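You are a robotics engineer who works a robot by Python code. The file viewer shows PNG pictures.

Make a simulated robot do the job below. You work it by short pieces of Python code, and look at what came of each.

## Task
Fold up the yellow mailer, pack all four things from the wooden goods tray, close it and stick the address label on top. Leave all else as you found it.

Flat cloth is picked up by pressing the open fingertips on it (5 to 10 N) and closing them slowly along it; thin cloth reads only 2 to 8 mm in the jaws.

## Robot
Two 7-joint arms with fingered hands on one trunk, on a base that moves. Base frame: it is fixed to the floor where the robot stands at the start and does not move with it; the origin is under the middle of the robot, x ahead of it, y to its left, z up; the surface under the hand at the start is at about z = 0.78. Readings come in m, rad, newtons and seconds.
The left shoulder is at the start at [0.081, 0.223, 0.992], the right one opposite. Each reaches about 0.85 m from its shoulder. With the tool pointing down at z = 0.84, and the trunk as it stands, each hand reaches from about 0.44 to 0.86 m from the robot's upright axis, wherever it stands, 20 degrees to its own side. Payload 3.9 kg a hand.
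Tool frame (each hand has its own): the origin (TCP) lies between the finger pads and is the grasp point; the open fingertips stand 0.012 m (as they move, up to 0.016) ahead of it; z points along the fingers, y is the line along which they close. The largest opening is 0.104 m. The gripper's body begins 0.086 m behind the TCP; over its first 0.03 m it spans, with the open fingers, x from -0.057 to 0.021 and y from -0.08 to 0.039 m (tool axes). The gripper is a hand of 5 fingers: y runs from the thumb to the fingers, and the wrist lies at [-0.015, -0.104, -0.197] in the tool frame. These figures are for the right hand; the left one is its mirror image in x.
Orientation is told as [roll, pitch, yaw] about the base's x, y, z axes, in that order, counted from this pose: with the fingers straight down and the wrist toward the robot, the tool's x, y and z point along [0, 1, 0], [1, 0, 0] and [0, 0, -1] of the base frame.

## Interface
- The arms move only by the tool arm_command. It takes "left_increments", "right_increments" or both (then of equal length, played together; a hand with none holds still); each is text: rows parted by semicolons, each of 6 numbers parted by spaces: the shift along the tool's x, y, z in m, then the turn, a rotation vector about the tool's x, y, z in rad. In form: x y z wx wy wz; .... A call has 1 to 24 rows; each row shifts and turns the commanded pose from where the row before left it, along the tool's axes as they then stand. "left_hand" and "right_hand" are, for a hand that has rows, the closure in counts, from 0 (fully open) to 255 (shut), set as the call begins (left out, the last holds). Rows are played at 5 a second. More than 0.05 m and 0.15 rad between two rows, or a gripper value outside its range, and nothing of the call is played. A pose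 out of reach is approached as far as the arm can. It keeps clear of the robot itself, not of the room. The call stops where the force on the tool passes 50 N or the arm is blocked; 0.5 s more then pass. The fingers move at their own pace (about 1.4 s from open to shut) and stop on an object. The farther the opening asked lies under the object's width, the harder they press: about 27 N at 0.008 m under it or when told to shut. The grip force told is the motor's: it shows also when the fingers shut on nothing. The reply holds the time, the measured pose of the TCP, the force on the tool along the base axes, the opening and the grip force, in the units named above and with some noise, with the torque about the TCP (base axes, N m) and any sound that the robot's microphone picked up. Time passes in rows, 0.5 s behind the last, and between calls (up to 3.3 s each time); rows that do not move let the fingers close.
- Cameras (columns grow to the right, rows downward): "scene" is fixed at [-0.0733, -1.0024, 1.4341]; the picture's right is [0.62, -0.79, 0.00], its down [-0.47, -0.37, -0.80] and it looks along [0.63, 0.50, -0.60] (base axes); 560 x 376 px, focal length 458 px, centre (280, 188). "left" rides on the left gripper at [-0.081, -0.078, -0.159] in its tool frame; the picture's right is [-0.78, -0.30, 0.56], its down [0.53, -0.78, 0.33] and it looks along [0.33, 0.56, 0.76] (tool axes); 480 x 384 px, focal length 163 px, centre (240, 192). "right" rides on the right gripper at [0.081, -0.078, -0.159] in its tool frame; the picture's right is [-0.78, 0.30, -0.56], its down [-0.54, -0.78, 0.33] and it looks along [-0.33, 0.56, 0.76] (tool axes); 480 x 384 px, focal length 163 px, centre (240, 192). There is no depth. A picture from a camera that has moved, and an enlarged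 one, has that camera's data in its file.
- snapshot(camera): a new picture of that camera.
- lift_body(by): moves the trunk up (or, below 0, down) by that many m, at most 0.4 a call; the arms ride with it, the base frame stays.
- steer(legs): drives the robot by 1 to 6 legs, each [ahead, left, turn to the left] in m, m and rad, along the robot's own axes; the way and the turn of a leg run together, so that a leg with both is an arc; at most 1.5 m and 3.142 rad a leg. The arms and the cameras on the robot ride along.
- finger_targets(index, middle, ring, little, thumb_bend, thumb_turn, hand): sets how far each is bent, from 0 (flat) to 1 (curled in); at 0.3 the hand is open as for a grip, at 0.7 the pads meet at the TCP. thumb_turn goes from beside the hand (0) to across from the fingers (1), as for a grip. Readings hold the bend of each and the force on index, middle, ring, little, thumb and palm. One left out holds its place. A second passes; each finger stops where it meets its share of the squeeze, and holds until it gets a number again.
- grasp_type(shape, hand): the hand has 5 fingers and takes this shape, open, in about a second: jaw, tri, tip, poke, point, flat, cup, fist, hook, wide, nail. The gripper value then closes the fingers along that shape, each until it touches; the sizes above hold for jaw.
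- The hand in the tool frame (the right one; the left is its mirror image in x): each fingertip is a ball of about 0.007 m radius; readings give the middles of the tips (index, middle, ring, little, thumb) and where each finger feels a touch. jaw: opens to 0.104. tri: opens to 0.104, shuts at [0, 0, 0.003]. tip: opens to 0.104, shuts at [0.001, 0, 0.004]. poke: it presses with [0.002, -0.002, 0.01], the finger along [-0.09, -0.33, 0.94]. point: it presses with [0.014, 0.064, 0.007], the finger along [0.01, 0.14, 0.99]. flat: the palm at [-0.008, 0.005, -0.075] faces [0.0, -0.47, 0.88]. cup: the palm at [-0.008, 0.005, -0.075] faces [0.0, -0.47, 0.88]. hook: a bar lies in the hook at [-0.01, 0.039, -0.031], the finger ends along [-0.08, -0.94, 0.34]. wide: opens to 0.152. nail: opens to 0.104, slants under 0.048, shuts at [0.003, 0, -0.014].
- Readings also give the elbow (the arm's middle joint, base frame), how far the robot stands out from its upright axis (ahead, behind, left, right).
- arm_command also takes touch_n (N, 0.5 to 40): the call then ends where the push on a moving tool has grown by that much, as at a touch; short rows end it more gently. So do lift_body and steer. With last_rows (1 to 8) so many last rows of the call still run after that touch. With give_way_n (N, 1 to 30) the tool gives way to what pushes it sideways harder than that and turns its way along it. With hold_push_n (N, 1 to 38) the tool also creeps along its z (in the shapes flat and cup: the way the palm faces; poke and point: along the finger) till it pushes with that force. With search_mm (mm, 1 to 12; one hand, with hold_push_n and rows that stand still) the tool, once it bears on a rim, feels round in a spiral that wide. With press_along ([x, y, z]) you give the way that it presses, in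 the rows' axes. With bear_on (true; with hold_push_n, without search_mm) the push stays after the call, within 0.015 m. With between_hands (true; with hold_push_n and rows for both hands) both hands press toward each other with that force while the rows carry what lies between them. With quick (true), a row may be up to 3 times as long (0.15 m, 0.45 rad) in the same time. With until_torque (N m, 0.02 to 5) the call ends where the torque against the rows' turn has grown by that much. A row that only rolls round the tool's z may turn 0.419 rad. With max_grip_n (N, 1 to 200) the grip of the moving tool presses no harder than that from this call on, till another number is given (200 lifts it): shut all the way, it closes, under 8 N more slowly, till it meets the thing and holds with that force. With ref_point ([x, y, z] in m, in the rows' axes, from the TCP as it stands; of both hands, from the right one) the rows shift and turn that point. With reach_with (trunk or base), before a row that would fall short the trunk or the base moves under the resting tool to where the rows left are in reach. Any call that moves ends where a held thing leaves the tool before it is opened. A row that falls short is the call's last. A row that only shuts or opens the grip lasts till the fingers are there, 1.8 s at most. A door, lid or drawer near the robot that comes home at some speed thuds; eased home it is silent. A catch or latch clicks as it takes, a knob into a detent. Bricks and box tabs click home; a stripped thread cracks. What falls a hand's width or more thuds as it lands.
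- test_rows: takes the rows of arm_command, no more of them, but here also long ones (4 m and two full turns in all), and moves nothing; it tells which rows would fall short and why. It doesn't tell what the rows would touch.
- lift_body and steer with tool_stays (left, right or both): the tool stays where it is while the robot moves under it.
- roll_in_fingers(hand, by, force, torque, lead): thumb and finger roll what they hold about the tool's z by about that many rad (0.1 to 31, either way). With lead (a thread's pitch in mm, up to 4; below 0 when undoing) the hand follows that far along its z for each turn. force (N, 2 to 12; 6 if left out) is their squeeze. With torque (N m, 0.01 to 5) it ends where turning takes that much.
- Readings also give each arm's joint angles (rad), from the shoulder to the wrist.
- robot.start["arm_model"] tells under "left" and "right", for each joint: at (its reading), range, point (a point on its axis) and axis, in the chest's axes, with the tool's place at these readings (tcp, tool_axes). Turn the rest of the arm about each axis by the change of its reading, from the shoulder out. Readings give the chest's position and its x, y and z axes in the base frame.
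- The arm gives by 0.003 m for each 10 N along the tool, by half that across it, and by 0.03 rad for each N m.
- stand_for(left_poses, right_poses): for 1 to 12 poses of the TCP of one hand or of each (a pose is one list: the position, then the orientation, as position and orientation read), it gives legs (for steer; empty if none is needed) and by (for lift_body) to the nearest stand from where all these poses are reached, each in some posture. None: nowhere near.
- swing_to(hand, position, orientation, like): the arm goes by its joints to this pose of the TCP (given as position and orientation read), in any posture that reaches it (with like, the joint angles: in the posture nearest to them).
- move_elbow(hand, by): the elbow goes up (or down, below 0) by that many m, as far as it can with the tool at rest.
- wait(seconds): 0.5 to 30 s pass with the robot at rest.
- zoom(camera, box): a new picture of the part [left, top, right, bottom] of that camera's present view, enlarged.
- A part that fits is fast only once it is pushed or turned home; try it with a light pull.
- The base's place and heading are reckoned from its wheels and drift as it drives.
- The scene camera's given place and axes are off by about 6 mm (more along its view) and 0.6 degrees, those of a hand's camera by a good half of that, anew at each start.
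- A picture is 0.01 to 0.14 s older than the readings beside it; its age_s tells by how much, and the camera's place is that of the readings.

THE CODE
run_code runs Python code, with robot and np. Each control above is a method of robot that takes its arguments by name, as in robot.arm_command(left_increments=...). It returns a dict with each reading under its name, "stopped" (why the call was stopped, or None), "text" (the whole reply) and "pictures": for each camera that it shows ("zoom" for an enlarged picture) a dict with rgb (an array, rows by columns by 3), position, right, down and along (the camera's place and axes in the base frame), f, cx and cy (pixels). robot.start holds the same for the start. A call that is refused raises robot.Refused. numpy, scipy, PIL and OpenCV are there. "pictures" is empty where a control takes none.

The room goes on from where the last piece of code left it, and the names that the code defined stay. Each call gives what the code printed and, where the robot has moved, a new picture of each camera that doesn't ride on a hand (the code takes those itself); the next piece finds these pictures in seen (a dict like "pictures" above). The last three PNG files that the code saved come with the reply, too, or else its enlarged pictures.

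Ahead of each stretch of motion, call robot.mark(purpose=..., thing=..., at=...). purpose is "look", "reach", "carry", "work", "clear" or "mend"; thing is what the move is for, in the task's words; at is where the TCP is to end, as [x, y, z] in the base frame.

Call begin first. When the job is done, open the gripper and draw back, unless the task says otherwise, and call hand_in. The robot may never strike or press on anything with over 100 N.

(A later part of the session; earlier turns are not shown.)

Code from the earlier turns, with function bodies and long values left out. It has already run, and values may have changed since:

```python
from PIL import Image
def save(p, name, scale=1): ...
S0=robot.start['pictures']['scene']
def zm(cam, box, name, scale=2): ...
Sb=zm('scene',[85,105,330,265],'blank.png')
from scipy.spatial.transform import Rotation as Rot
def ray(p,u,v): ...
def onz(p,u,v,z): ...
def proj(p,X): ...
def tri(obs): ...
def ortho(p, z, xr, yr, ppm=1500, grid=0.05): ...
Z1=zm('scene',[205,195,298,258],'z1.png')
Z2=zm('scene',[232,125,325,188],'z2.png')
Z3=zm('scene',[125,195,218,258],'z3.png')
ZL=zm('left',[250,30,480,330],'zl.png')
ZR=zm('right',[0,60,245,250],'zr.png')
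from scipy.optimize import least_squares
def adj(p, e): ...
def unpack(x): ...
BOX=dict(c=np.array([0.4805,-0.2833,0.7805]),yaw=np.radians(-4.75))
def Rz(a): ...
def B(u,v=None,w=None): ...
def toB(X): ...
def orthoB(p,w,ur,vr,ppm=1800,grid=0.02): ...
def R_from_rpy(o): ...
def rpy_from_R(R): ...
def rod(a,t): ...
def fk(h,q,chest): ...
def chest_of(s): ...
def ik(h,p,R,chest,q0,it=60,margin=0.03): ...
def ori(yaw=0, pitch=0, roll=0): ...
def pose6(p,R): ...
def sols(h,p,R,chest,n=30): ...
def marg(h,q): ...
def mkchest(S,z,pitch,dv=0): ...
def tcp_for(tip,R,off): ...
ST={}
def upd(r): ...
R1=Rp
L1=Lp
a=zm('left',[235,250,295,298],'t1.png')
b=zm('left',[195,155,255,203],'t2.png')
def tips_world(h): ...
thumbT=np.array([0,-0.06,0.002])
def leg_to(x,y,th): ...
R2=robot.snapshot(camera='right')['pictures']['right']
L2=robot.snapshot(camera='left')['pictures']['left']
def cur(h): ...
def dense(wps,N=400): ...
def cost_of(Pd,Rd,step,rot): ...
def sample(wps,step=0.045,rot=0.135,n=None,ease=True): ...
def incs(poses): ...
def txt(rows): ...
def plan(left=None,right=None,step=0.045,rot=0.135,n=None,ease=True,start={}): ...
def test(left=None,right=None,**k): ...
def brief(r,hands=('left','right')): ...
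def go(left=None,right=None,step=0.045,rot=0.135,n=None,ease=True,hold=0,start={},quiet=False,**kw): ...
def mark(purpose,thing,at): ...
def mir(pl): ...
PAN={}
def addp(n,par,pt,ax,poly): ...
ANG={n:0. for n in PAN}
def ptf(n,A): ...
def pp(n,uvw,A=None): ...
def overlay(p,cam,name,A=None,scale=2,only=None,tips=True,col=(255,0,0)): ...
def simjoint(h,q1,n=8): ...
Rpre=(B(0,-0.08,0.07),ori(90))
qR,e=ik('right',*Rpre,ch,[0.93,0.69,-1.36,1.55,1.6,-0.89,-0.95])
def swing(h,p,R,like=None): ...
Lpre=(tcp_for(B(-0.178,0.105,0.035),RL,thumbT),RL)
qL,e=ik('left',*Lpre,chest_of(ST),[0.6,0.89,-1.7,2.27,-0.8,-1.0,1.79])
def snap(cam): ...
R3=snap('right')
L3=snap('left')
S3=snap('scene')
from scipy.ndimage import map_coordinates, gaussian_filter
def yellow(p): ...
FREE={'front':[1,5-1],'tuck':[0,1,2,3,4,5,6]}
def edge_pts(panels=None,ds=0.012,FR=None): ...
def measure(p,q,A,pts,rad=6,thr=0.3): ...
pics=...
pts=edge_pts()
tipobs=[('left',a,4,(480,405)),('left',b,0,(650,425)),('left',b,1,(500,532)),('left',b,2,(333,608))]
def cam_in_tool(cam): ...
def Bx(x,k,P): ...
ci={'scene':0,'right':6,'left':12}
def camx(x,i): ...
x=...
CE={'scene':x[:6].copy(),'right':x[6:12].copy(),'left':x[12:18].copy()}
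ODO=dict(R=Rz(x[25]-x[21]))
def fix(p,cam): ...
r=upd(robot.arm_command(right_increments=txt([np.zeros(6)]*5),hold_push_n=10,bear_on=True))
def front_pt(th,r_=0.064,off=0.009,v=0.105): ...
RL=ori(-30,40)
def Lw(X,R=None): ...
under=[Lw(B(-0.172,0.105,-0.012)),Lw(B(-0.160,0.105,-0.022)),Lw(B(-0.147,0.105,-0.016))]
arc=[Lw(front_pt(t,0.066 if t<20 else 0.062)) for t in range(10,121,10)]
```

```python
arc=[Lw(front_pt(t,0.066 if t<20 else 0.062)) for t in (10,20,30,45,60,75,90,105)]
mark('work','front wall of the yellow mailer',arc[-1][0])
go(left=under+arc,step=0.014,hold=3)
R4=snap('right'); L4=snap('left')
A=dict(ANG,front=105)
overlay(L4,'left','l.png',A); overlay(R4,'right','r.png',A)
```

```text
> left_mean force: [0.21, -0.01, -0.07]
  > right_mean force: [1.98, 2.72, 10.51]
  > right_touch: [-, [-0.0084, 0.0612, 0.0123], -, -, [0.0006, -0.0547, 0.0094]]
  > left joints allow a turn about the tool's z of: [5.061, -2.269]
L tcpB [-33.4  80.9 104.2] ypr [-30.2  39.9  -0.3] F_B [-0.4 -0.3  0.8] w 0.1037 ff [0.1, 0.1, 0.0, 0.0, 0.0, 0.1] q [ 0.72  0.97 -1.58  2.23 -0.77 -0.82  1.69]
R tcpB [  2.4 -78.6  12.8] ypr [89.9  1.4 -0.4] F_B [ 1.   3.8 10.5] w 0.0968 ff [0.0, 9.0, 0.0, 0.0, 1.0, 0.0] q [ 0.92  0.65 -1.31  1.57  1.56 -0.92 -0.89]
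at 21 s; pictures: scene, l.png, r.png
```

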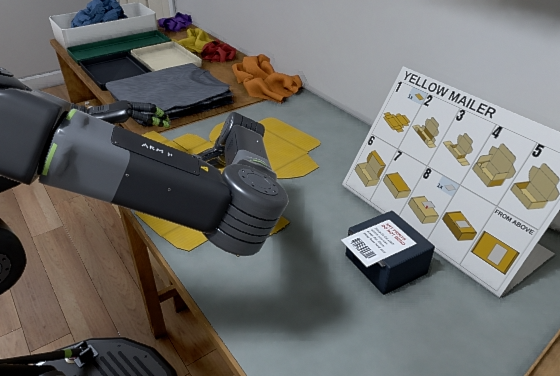

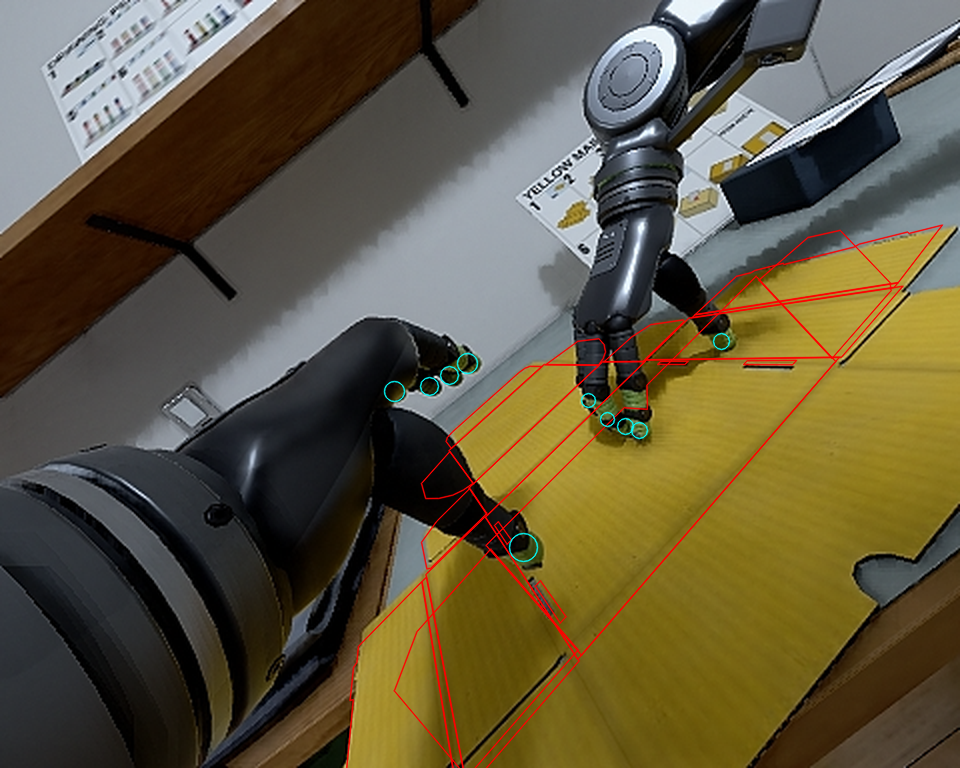

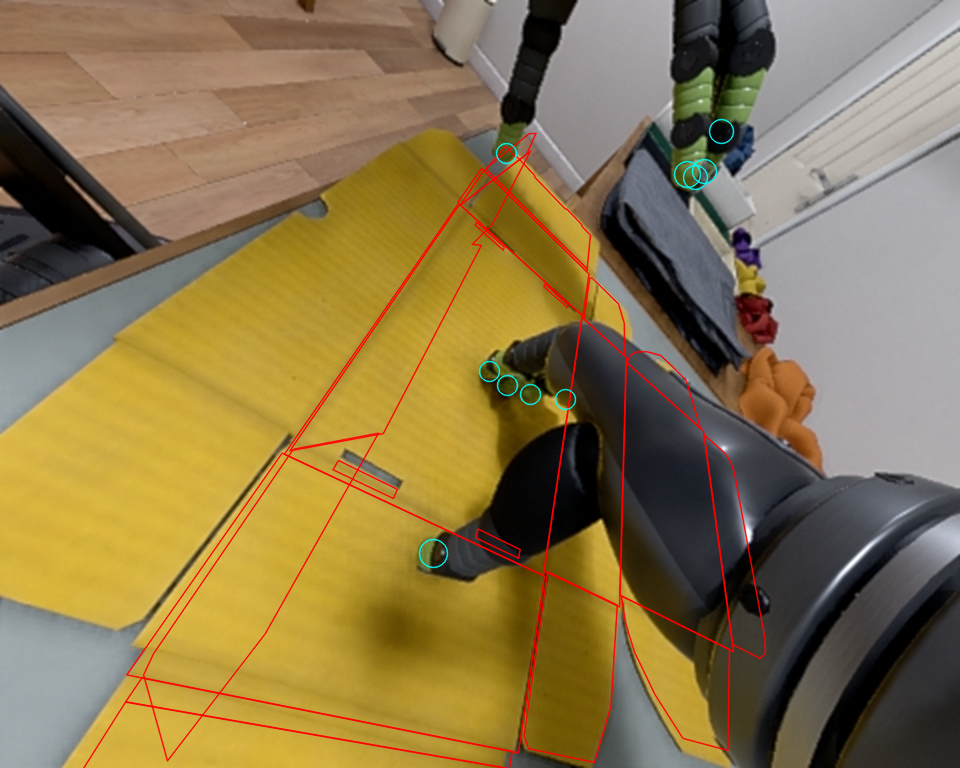

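```python
def fitbox(pl,angs=(),pose=True,panels=None,rads=(14,7,4,3),FR=None,thr=0.3,verbose=True,ds=0.008):
    pts=edge_pts(panels,ds,FR); c0=BOX['c'].copy(); y0=BOX['yaw']; A0=dict(ANG)
    x=np.zeros(3+len(angs)); Q=[fix(p,cam) for cam,p in pl]
    def setx(x):
        if pose: BOX['c']=c0+np.array([x[0],x[1],0]); BOX['yaw']=y0+x[2]
        for n,d in zip(angs,x[3:]): ANG[n]=A0[n]+np.degrees(d)
    for rad in rads:
        setx(x); M=[measure(p,q,ANG,pts,int(rad*max(1,(p['f']/300)**0.7)),thr) for (cam,p),q in zip(pl,Q)]
        G=[]
        for m,q in zip(M,Q):
            for n in set(k[0] for k in m):
                mm=[k for k in m if k[0]==n]; G.append((q,n,np.array([k[1] for k in mm]),np.array([k[2] for k in mm]),np.array([k[3] for k in mm])))
        def res(x):
            setx(x); r=[((proj(q,B(pp(n,P_,ANG)))-U)*N).sum(1)/max(1,q['f']/400) for q,n,P_,U,N in G]
            r.append(x[:3]/np.array([.03,.03,.2])); r.append(x[3:]/0.5); return np.concatenate(r)
        s=least_squares(res,x,loss='cauchy',f_scale=max(0.8,rad/4),x_scale=0.01); x=s.x
    setx(x)
    if verbose: print('fit: c',BOX['c'],'yaw',round(np.degrees(BOX['yaw']),2),'moved(B)',np.round((BOX['c']-c0)@Rz(y0)*1000,1),{n:round(ANG[n],1) for n in angs},'n',[len(m) for m in M],'med',round(float(np.median(np.abs(s.fun))),2))
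S4=seen['scene']
fitbox([('left',L4),('right',R4),('scene',S4)],panels=['iL','iR','dL','dR','tuck','ebL','ebR'])
fitbox([('left',L4),('right',R4),('scene',S4)],angs=['front','efL','efR'])
overlay(L4,'left','l.png'); overlay(R4,'right','r.png')
zz=zm('scene',[120,195,300,265],'s.png')
```

```text
fit: c [ 0.486  -0.2825  0.7807] yaw -7.4 moved(B) [4.5 2.2 0. ] {} n [93, 48, 95] med 0.31
fit: c [ 0.4859 -0.2821  0.7807] yaw -7.45 moved(B) [-0.1  0.4  0. ] {'front': np.float64(-0.1), 'efL': np.float64(1.1), 'efR': np.float64(-0.4)} n [105, 96, 122] med 0.27
at 21 s; pictures: l.png, r.png, s.png
```

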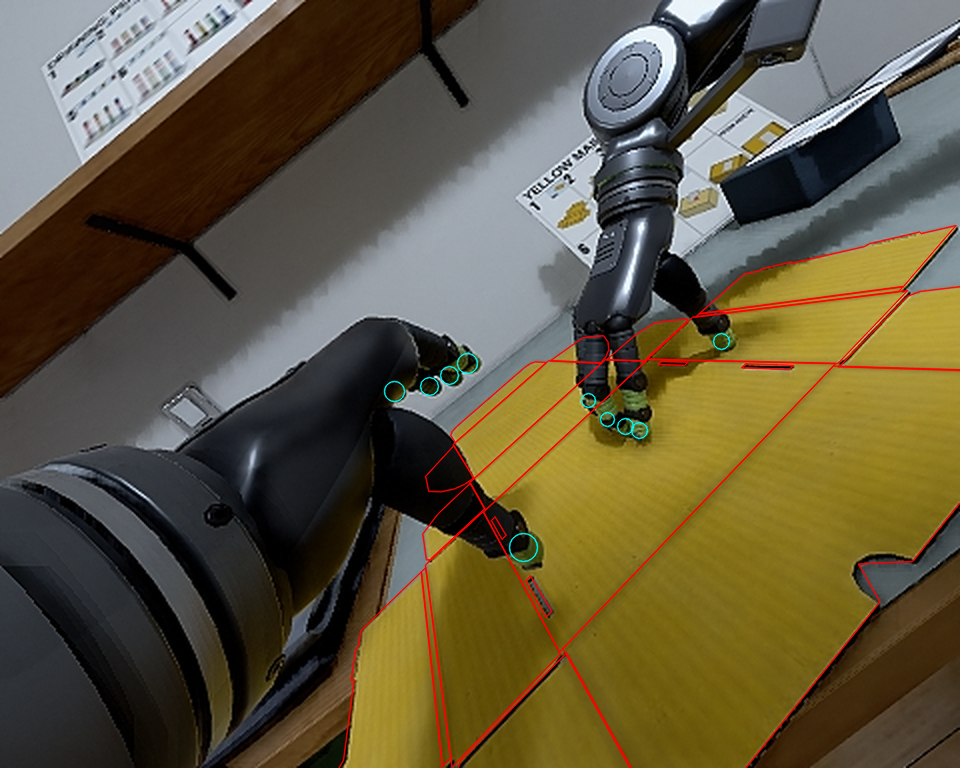

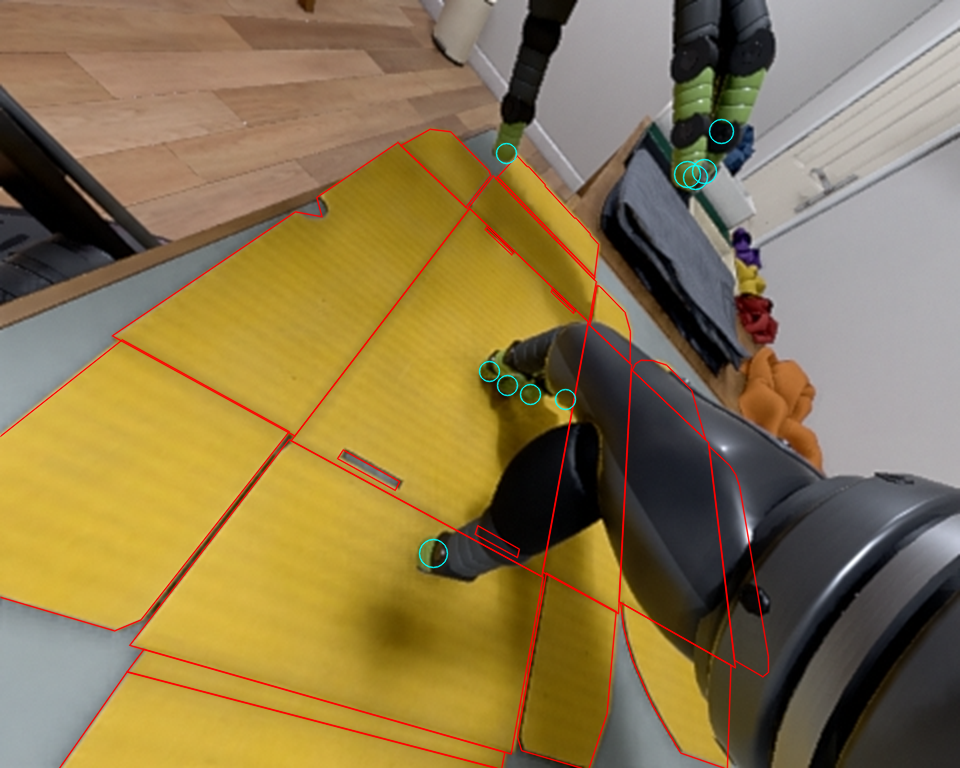

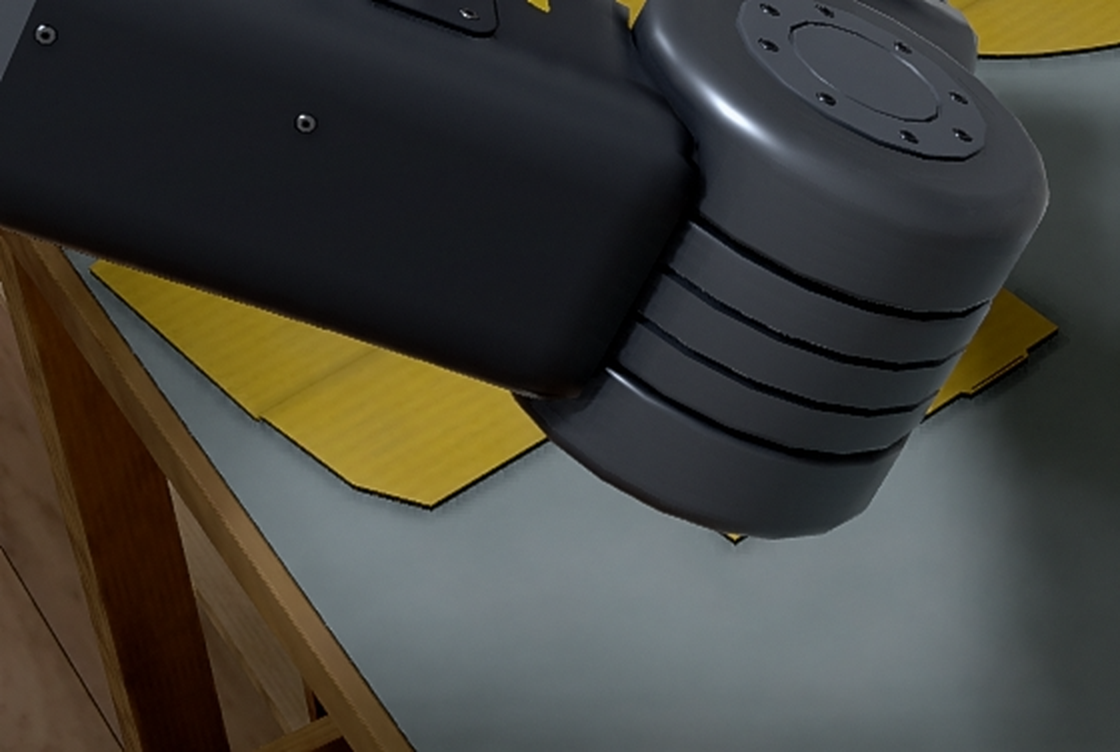

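```python
HA=zm('left',[270,0,420,235],'h1.png')
HB=zm('right',[190,130,400,300],'h2.png')
HC=zm('right',[230,0,400,110],'h3.png')
```

```text
at 21 s; pictures: h1.png, h2.png, h3.png
```

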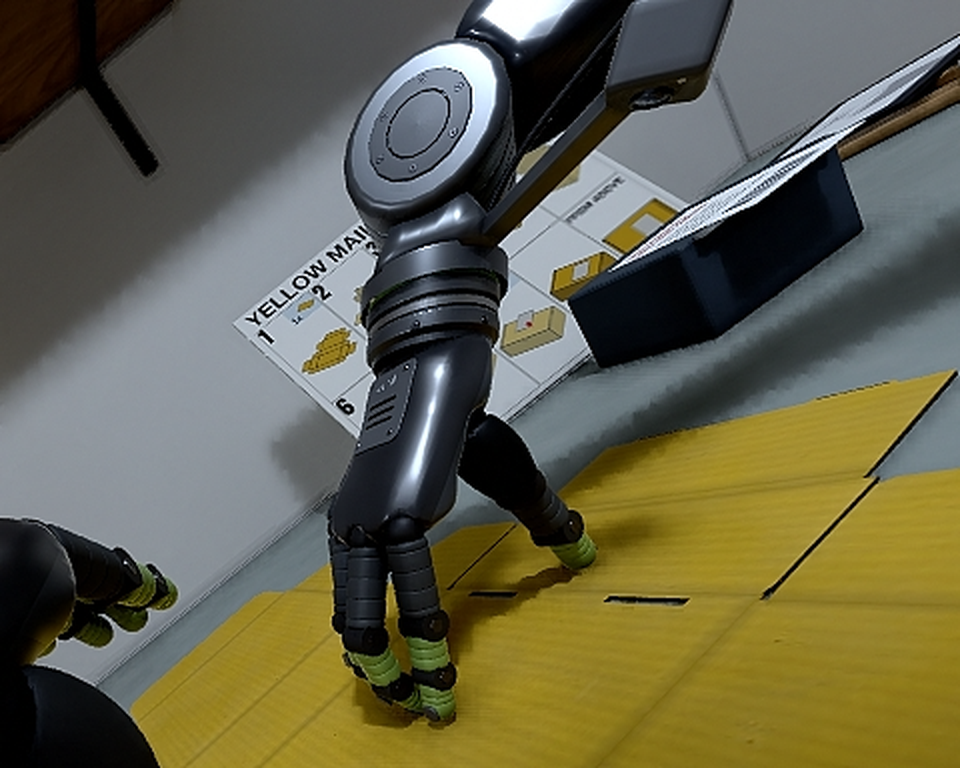

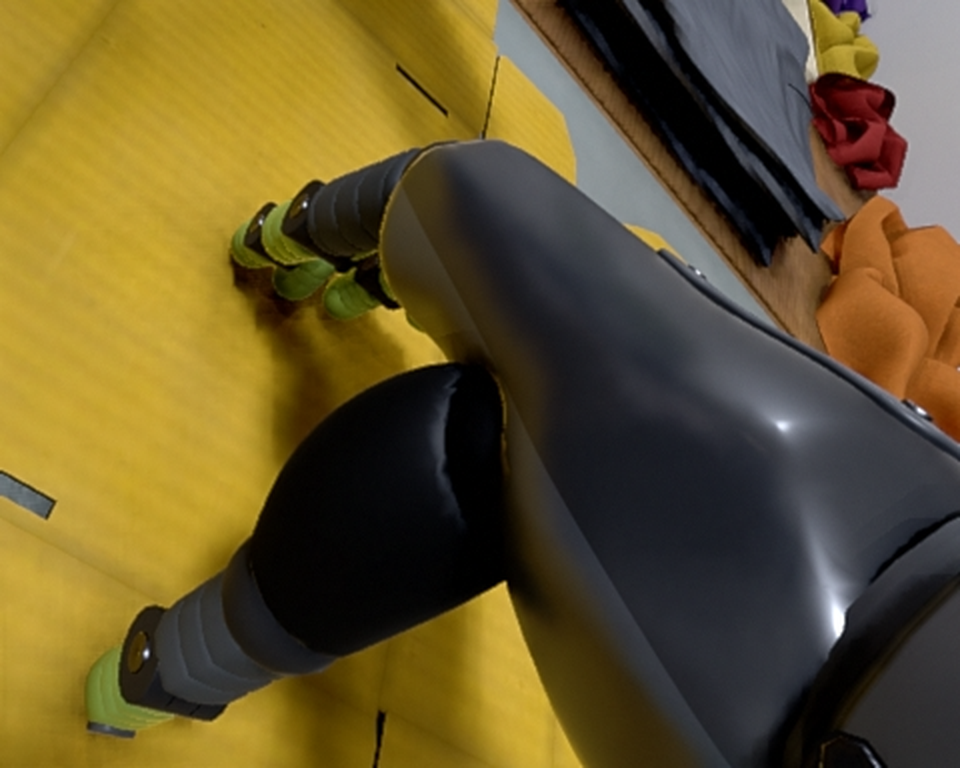

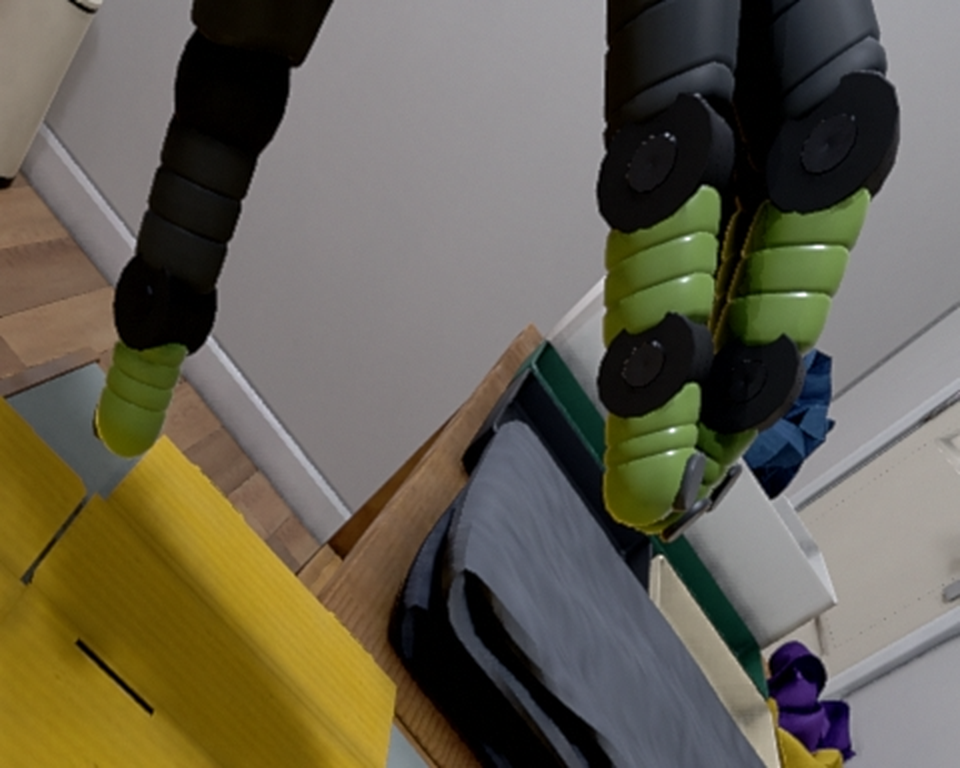

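```python
def toT(h,X): p,R=cur(h); return (np.asarray(X)-p)@R
def onx(h,q,u,v,x0):
    o,d=ray(q,u,v); p,R=cur(h); o=(o-p)@R; d=d@R; return o+d*(x0-o[0])/d[0]
qa,qb,qc=fix(HA,'left'),fix(HB,'right'),fix(HC,'right')
for n,ua,ub in (('thumb IP cap',(574,527),(141,653)),('PIP cap',(436,629),(303,205)),('DIP cap',(446,679),(257,228)),('thumb MCP',(535,503),(285,600)),('thumb base',(485,435),(470,450))):
    X,e=tri([(qa,ua[0]/2,ua[1]/2),(qb,ub[0]/2,ub[1]/2)]); print(n,toT('right',X),e)
print('index MCP',onx('right',qa,405/2,530/2,0.01),'mid MCP',onx('right',qa,362/2,535/2,-0.009))
for n,uv,x0 in (('tip',(128,425),0),('IP',(165,300),0),('MCP',(230,95),0),('itip',(642,492),-0.0055),('DIP',(645,363),-0.014),('PIP',(652,162),-0.016),('nail',(680,508),-0.007),('nailtop',(700,455),-0.007)):
    print('L',n,onx('left',qc,uv[0]/2,uv[1]/2,x0))
print(ST['right_fingertips'])
for n,uv in (('cam corner',(607,100)),('cam2',(700,95)),('lens',(652,98))): print(n,onx('right',qa,uv[0]/2,uv[1]/2,0.081))
```

```text
thumb IP cap [ 0.01   -0.0539 -0.0185] [0.0017 0.0017]
PIP cap [ 0.0161  0.0455 -0.0344] [0.0019 0.0019]
DIP cap [ 0.0137  0.0529 -0.0098] [0.0015 0.0015]
thumb MCP [ 0.0042 -0.0425 -0.0436] [0.0053 0.0053]
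thumb base [ 0.0141 -0.0279 -0.0903] [0.0037 0.0037]
index MCP [ 0.01    0.0269 -0.0759] mid MCP [-0.009   0.0345 -0.081 ]
L tip [ 0.     -0.0598  0.0026]
L IP [ 0.     -0.0537 -0.0207]
L MCP [ 0.     -0.0444 -0.0523]
L itip [-0.0055  0.0578  0.0043]
L DIP [-0.014   0.0525 -0.0129]
L PIP [-0.016   0.0436 -0.0366]
L nail [-0.007   0.065   0.0059]
L nailtop [-0.007   0.0647 -0.0017]
[[0.0055, 0.0582, 0.0036], [-0.011, 0.0578, 0.0047], [-0.028, 0.0593, -0.0006], [-0.0429, 0.0576, -0.0188], [0.0016, -0.0544, 0.0013]]
cam corner [ 0.081  -0.062  -0.1683]
cam2 [ 0.081  -0.1021 -0.1517]
lens [ 0.081  -0.0807 -0.1604]
at 21 s; pictures: none, as the robot has not moved
```

```python
N1=zm('scene',[85,85,245,175],'n1.png')
N2=zm('right',[230,40,400,200],'n2.png')
save(ZL,'n3.png',2)
```

```text
at 21 s; pictures: n1.png, n2.png, n3.png
```

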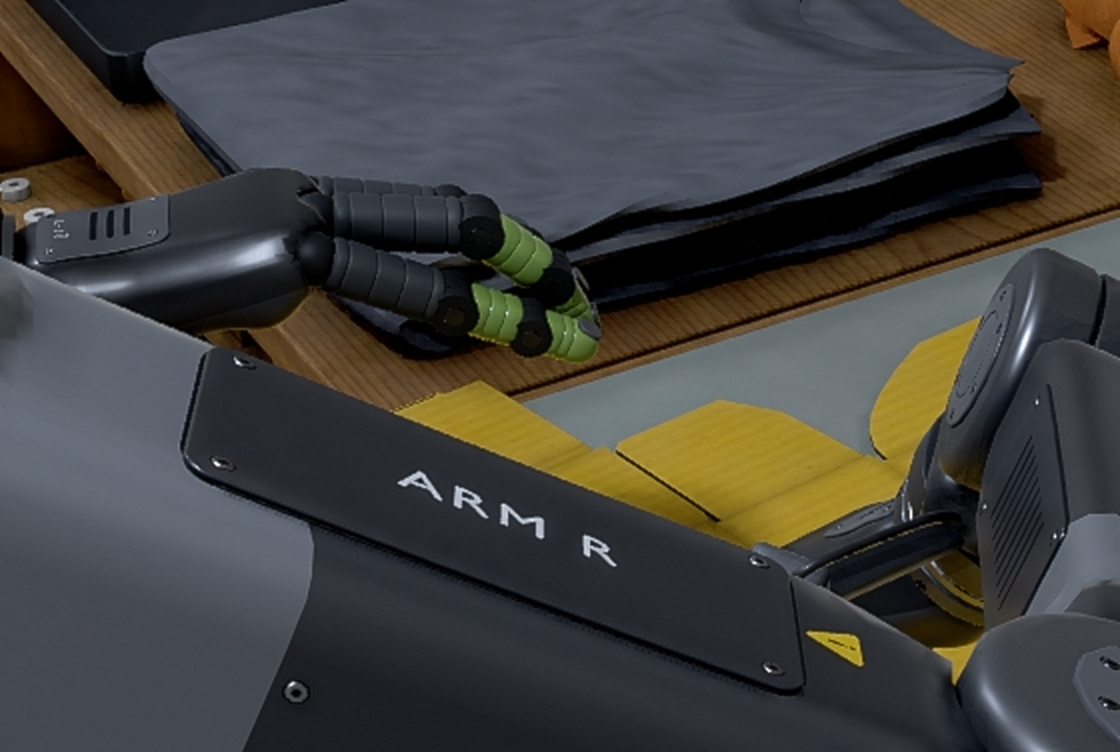

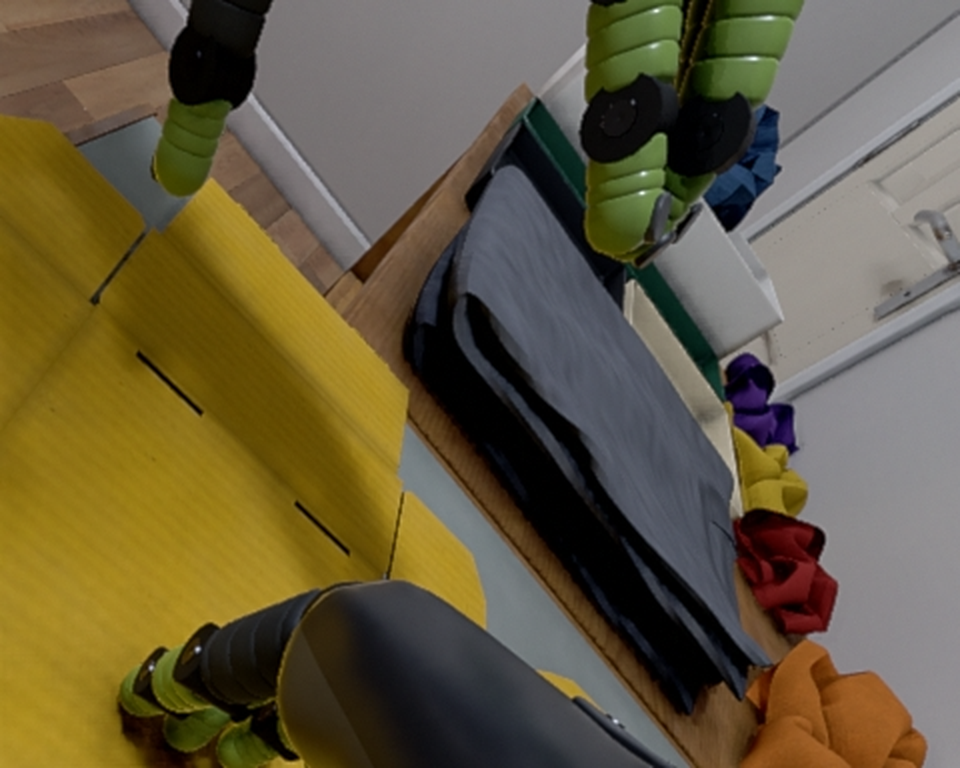

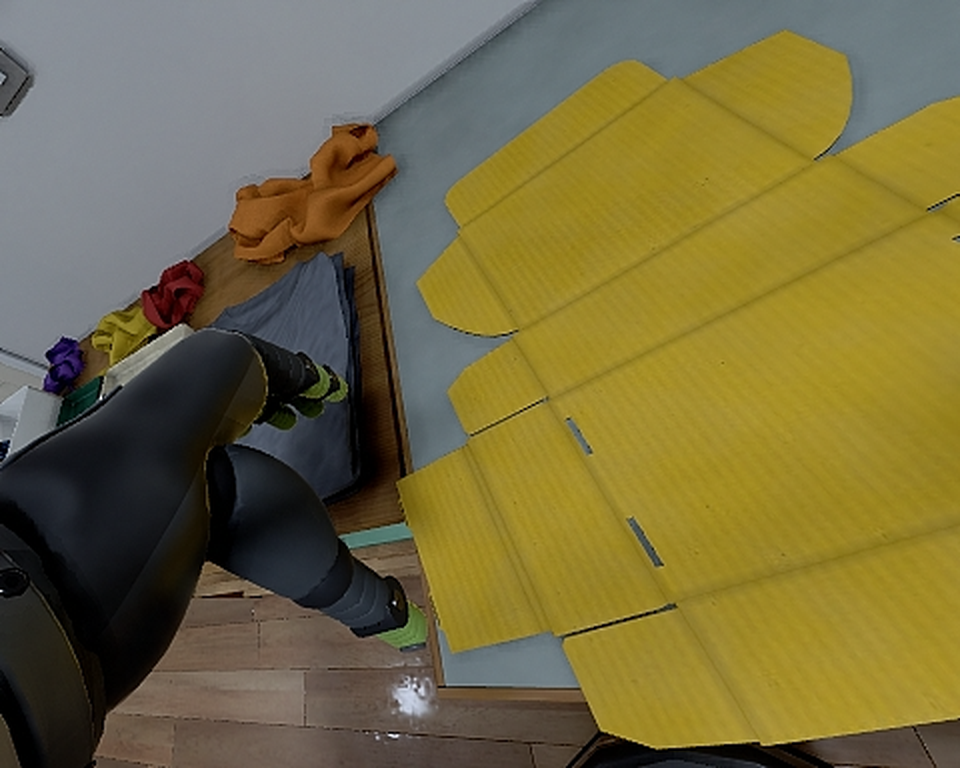

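```python
q=fix(L3,'left')
e1=[onz(q,u/2,v/2,0.7807) for u,v in ((305,716),(690,412),(955,205))]
q=fix(R3,'right'); e2=[onz(q,u/2,v/2,0.7807) for u,v in ((2,415),(140,340),(270,272))]
q=fix(R2,'right'); e3=[onz(q,u/2,v/2,0.7807) for u,v in ((2,441),(360,663),(518,757))]
print(np.array(e1+e2+e3))
Image.fromarray(orthoB(fix(L2,'left'),0.0,(-0.26,0.0),(-0.36,0.36),ppm=1800)).save('o1.png')
Image.fromarray(orthoB(fix(R2,'right'),0.0,(-0.36,0.6),(-1.1,0.2),ppm=900,grid=0.05)).save('o2.png')
Image.fromarray(orthoB(fix(S0,'scene'),0.0,(-0.26,0.0),(-0.46,0.36),ppm=1600)).save('o3.png')
```

```text
[[ 0.4142  0.0153  0.7807]
 [ 0.3237 -0.2973  0.7807]
 [ 0.265  -0.4941  0.7807]
 [ 0.2849 -0.4106  0.7807]
 [ 0.2995 -0.3575  0.7807]
 [ 0.3227 -0.2791  0.7807]
 [ 0.2986 -0.3559  0.7807]
 [ 0.1476 -0.8783  0.7807]
 [ 0.0523 -1.2246  0.7807]]
at 21 s; pictures: o1.png, o2.png, o3.png
```

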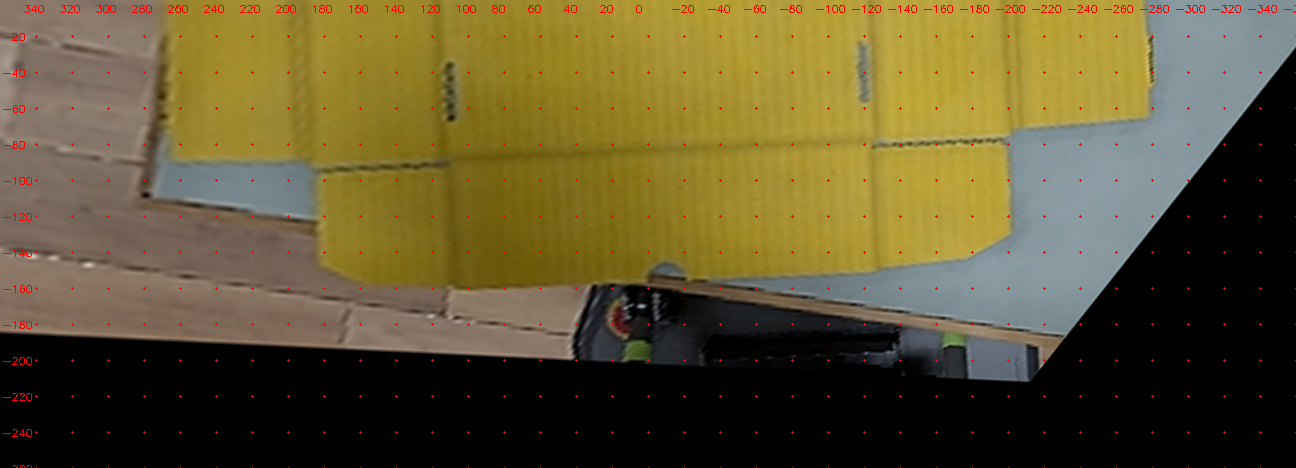

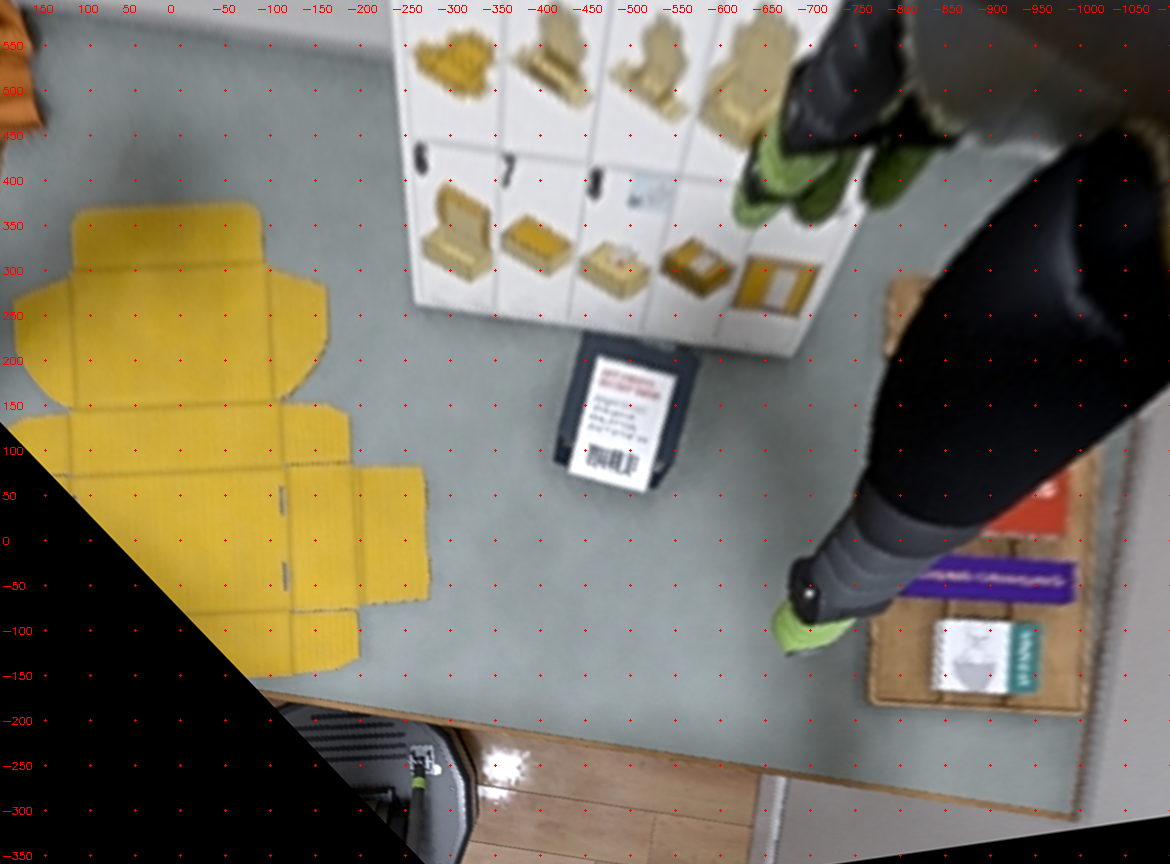

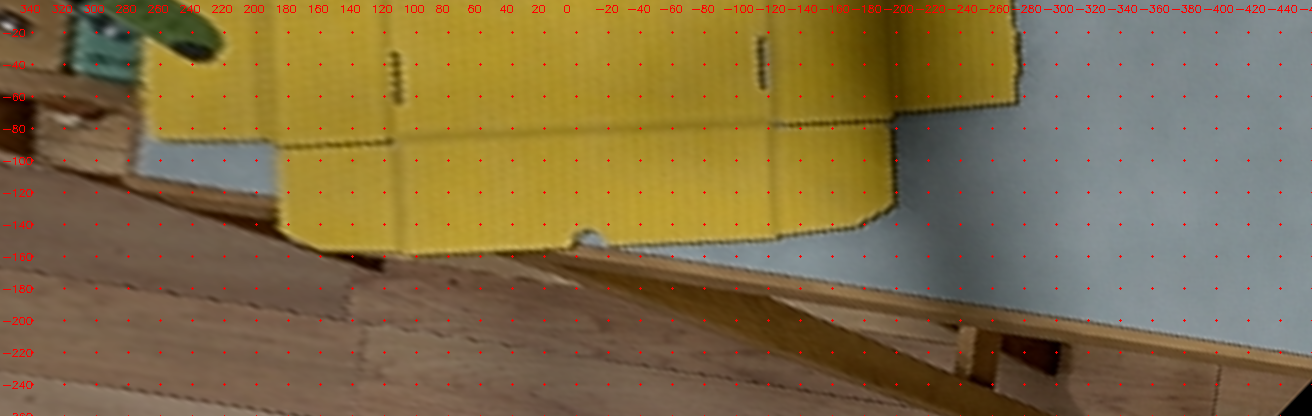

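```python
TAB=dict(c=B(-0.157,0,0),yaw=np.radians(-16.3))
def T(a,b,w=0): return TAB['c']+Rz(TAB['yaw'])@np.array([a,b,w])
def toTab(X): return (np.asarray(X)-TAB['c'])@Rz(TAB['yaw'])
newc=T(0.05,-0.02)
tgt=T(0.05-0.435,-0.02); leg=leg_to(tgt[0],tgt[1],TAB['yaw']); print(leg)
mark('mend','yellow mailer',cur('right')[0])
r=upd(robot.steer(legs=[leg],tool_stays='right')); brief(r); print(ST['robot x, y, heading'],tgt)
p,R=cur('right'); dR=Rz(TAB['yaw']-BOX['yaw']); pn=newc+dR@(p-BOX['c']); Rn=dR@R
test(right=[(pn,Rn)])
L5=snap('left'); R5=snap('right'); overlay(L5,'left','l.png'); overlay(R5,'right','r.png')
```

```text
[-0.12491669351925422, 0.05821206349077063, -0.2014886680750757]
  > right_touch: [-, [-0.01, 0.061, 0.0116], -, -, [0.0001, -0.06, 0.0092]]
L tcpB [-149.8   63.2  104.5] ypr [-39.2  40.1  -0.3] F_B [-0.4 -0.7  0.2] w 0.1037 ff [0.0, 0.0, 0.0, 0.0, 0.0, 0.0] q [ 0.72  0.96 -1.58  2.24 -0.76 -0.83  1.69]
R tcpB [  2.3 -81.8  12.8] ypr [92.7  1.5 -0.1] F_B [-3.2  0.1 10.7] w 0.1038 ff [0.0, 10.6, 0.0, 0.0, 0.7, 0.0] q [ 1.14  0.07 -1.19  0.44  1.77 -1.27 -1.62]
[-0.0459, -0.1708, -0.284] [-0.0449 -0.1729  0.7807]
4 rows: every row is in reach
right fingertips at the last pose, as now bent (base frame): [[0.36, -0.319, 0.785], [0.376, -0.323, 0.784], [0.393, -0.326, 0.788], [0.407, -0.331, 0.807], [0.337, -0.434, 0.786]]
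at 25 s; pictures: scene, l.png, r.png
```

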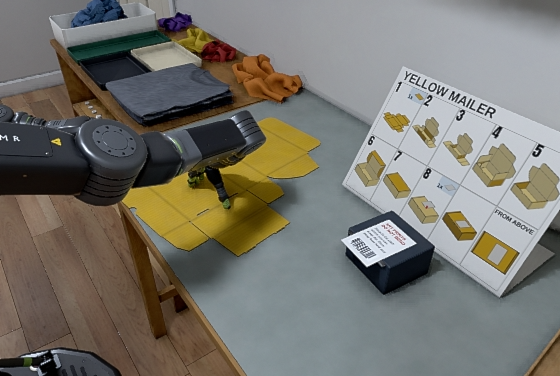

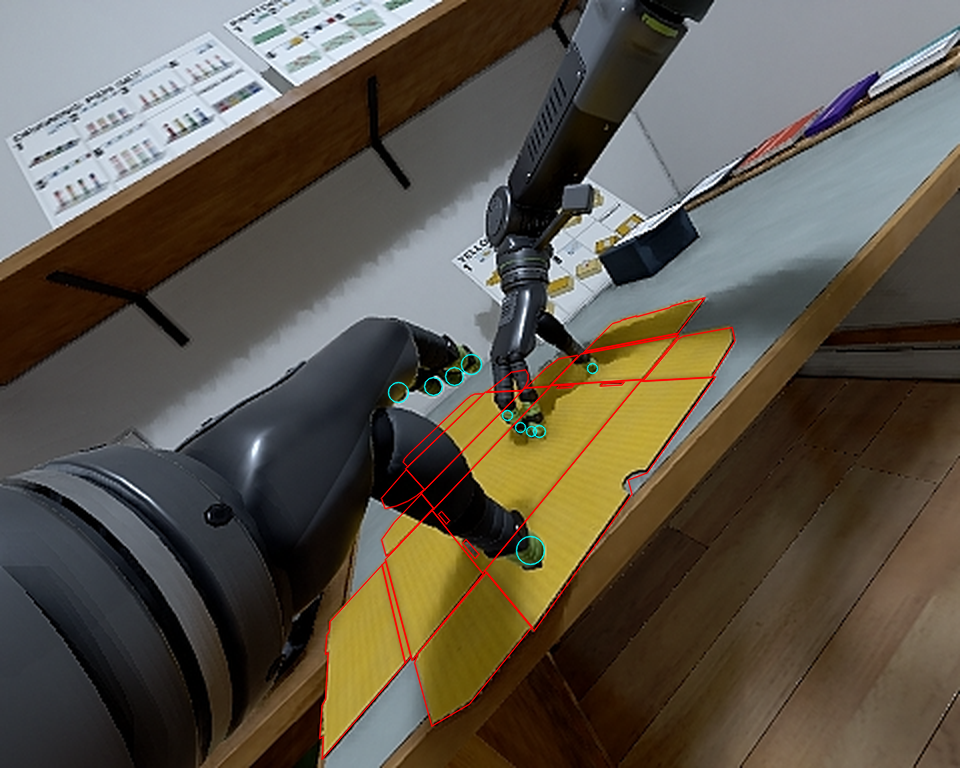

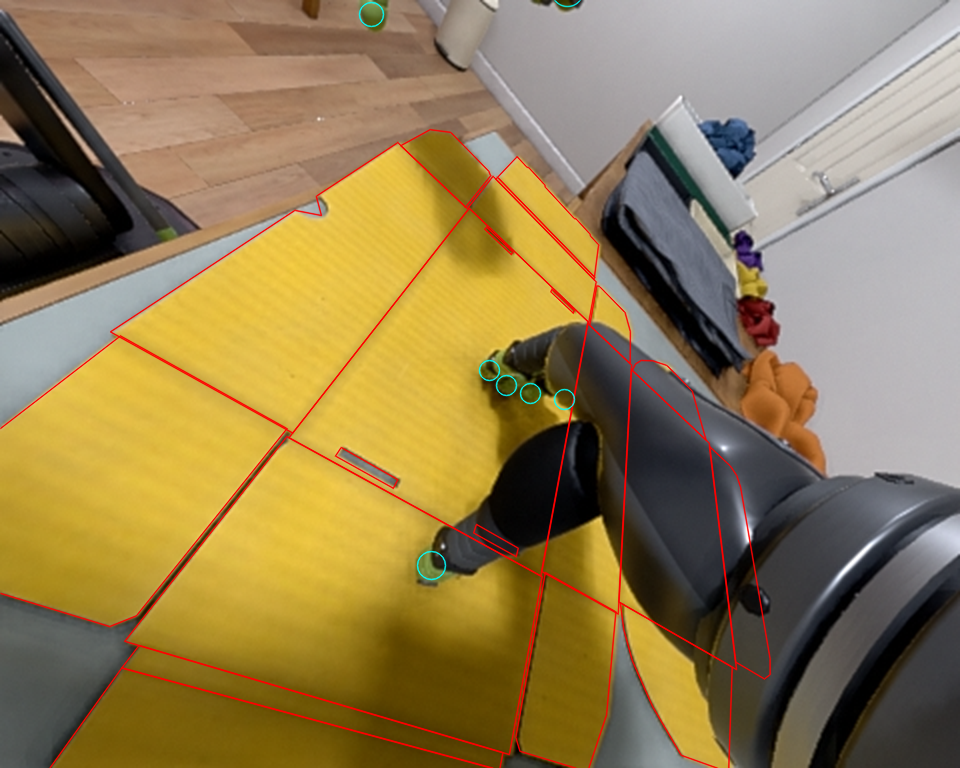

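```python
Rn2=Rn@Rot.from_rotvec([-np.radians(0.8),0,0]).as_matrix()
print('z of thumb vs middle', (Rn2@np.array([0,-0.06,0]))[2],(Rn2@np.array([0,0.06,0]))[2])
mark('carry','yellow mailer',pn)
go(right=[(pn,Rn2)],step=0.014,hold=1,hold_push_n=10,bear_on=True)
BOX['c']=newc.copy(); BOX['yaw']=TAB['yaw']
L6=snap('left'); R6=snap('right'); S6=snap('scene')
fitbox([('left',L6),('right',R6)],angs=['front'])
print('box in table frame',toTab(BOX['c']))
overlay(L6,'left','l.png'); overlay(R6,'right','r.png'); overlay(S6,'scene','s.png')
```

```text
z of thumb vs middle -0.002457069096418924 0.002457069096418924
  > right_touch: [-, [-0.0078, 0.0612, 0.0118], -, -, [0.0023, -0.0627, 0.0082]]
  > right joints allow a turn about the tool's z of: [2.793, -2.269]
L tcpB [-147.8   63.8  103.8] ypr [-39.2  39.9  -0.3] F_B [-0.1 -0.2  0.2] w 0.1037 ff [0.0, 0.1, 0.0, 0.0, 0.0, 0.0] q [ 0.72  0.96 -1.58  2.23 -0.76 -0.83  1.69]
R tcpB [-117.8 -107.4   11.7] ypr [83.5  1.6 -0.5] F_B [ 3.   0.1 12.2] w 0.0951 ff [0.0, 7.7, 0.0, 0.1, 4.0, 0.0] q [ 0.89  0.6  -1.21  1.46  1.59 -1.02 -1.02]
fit: c [ 0.3996 -0.3539  0.7807] yaw -8.31 moved(B) [ 42.4 -49.    0. ] {'front': np.float64(70.9)} n [48, 21] med 0.7
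box in table frame [ 0.0924 -0.069   0.    ]
at 29 s; pictures: scene, l.png, r.png, s.png
```

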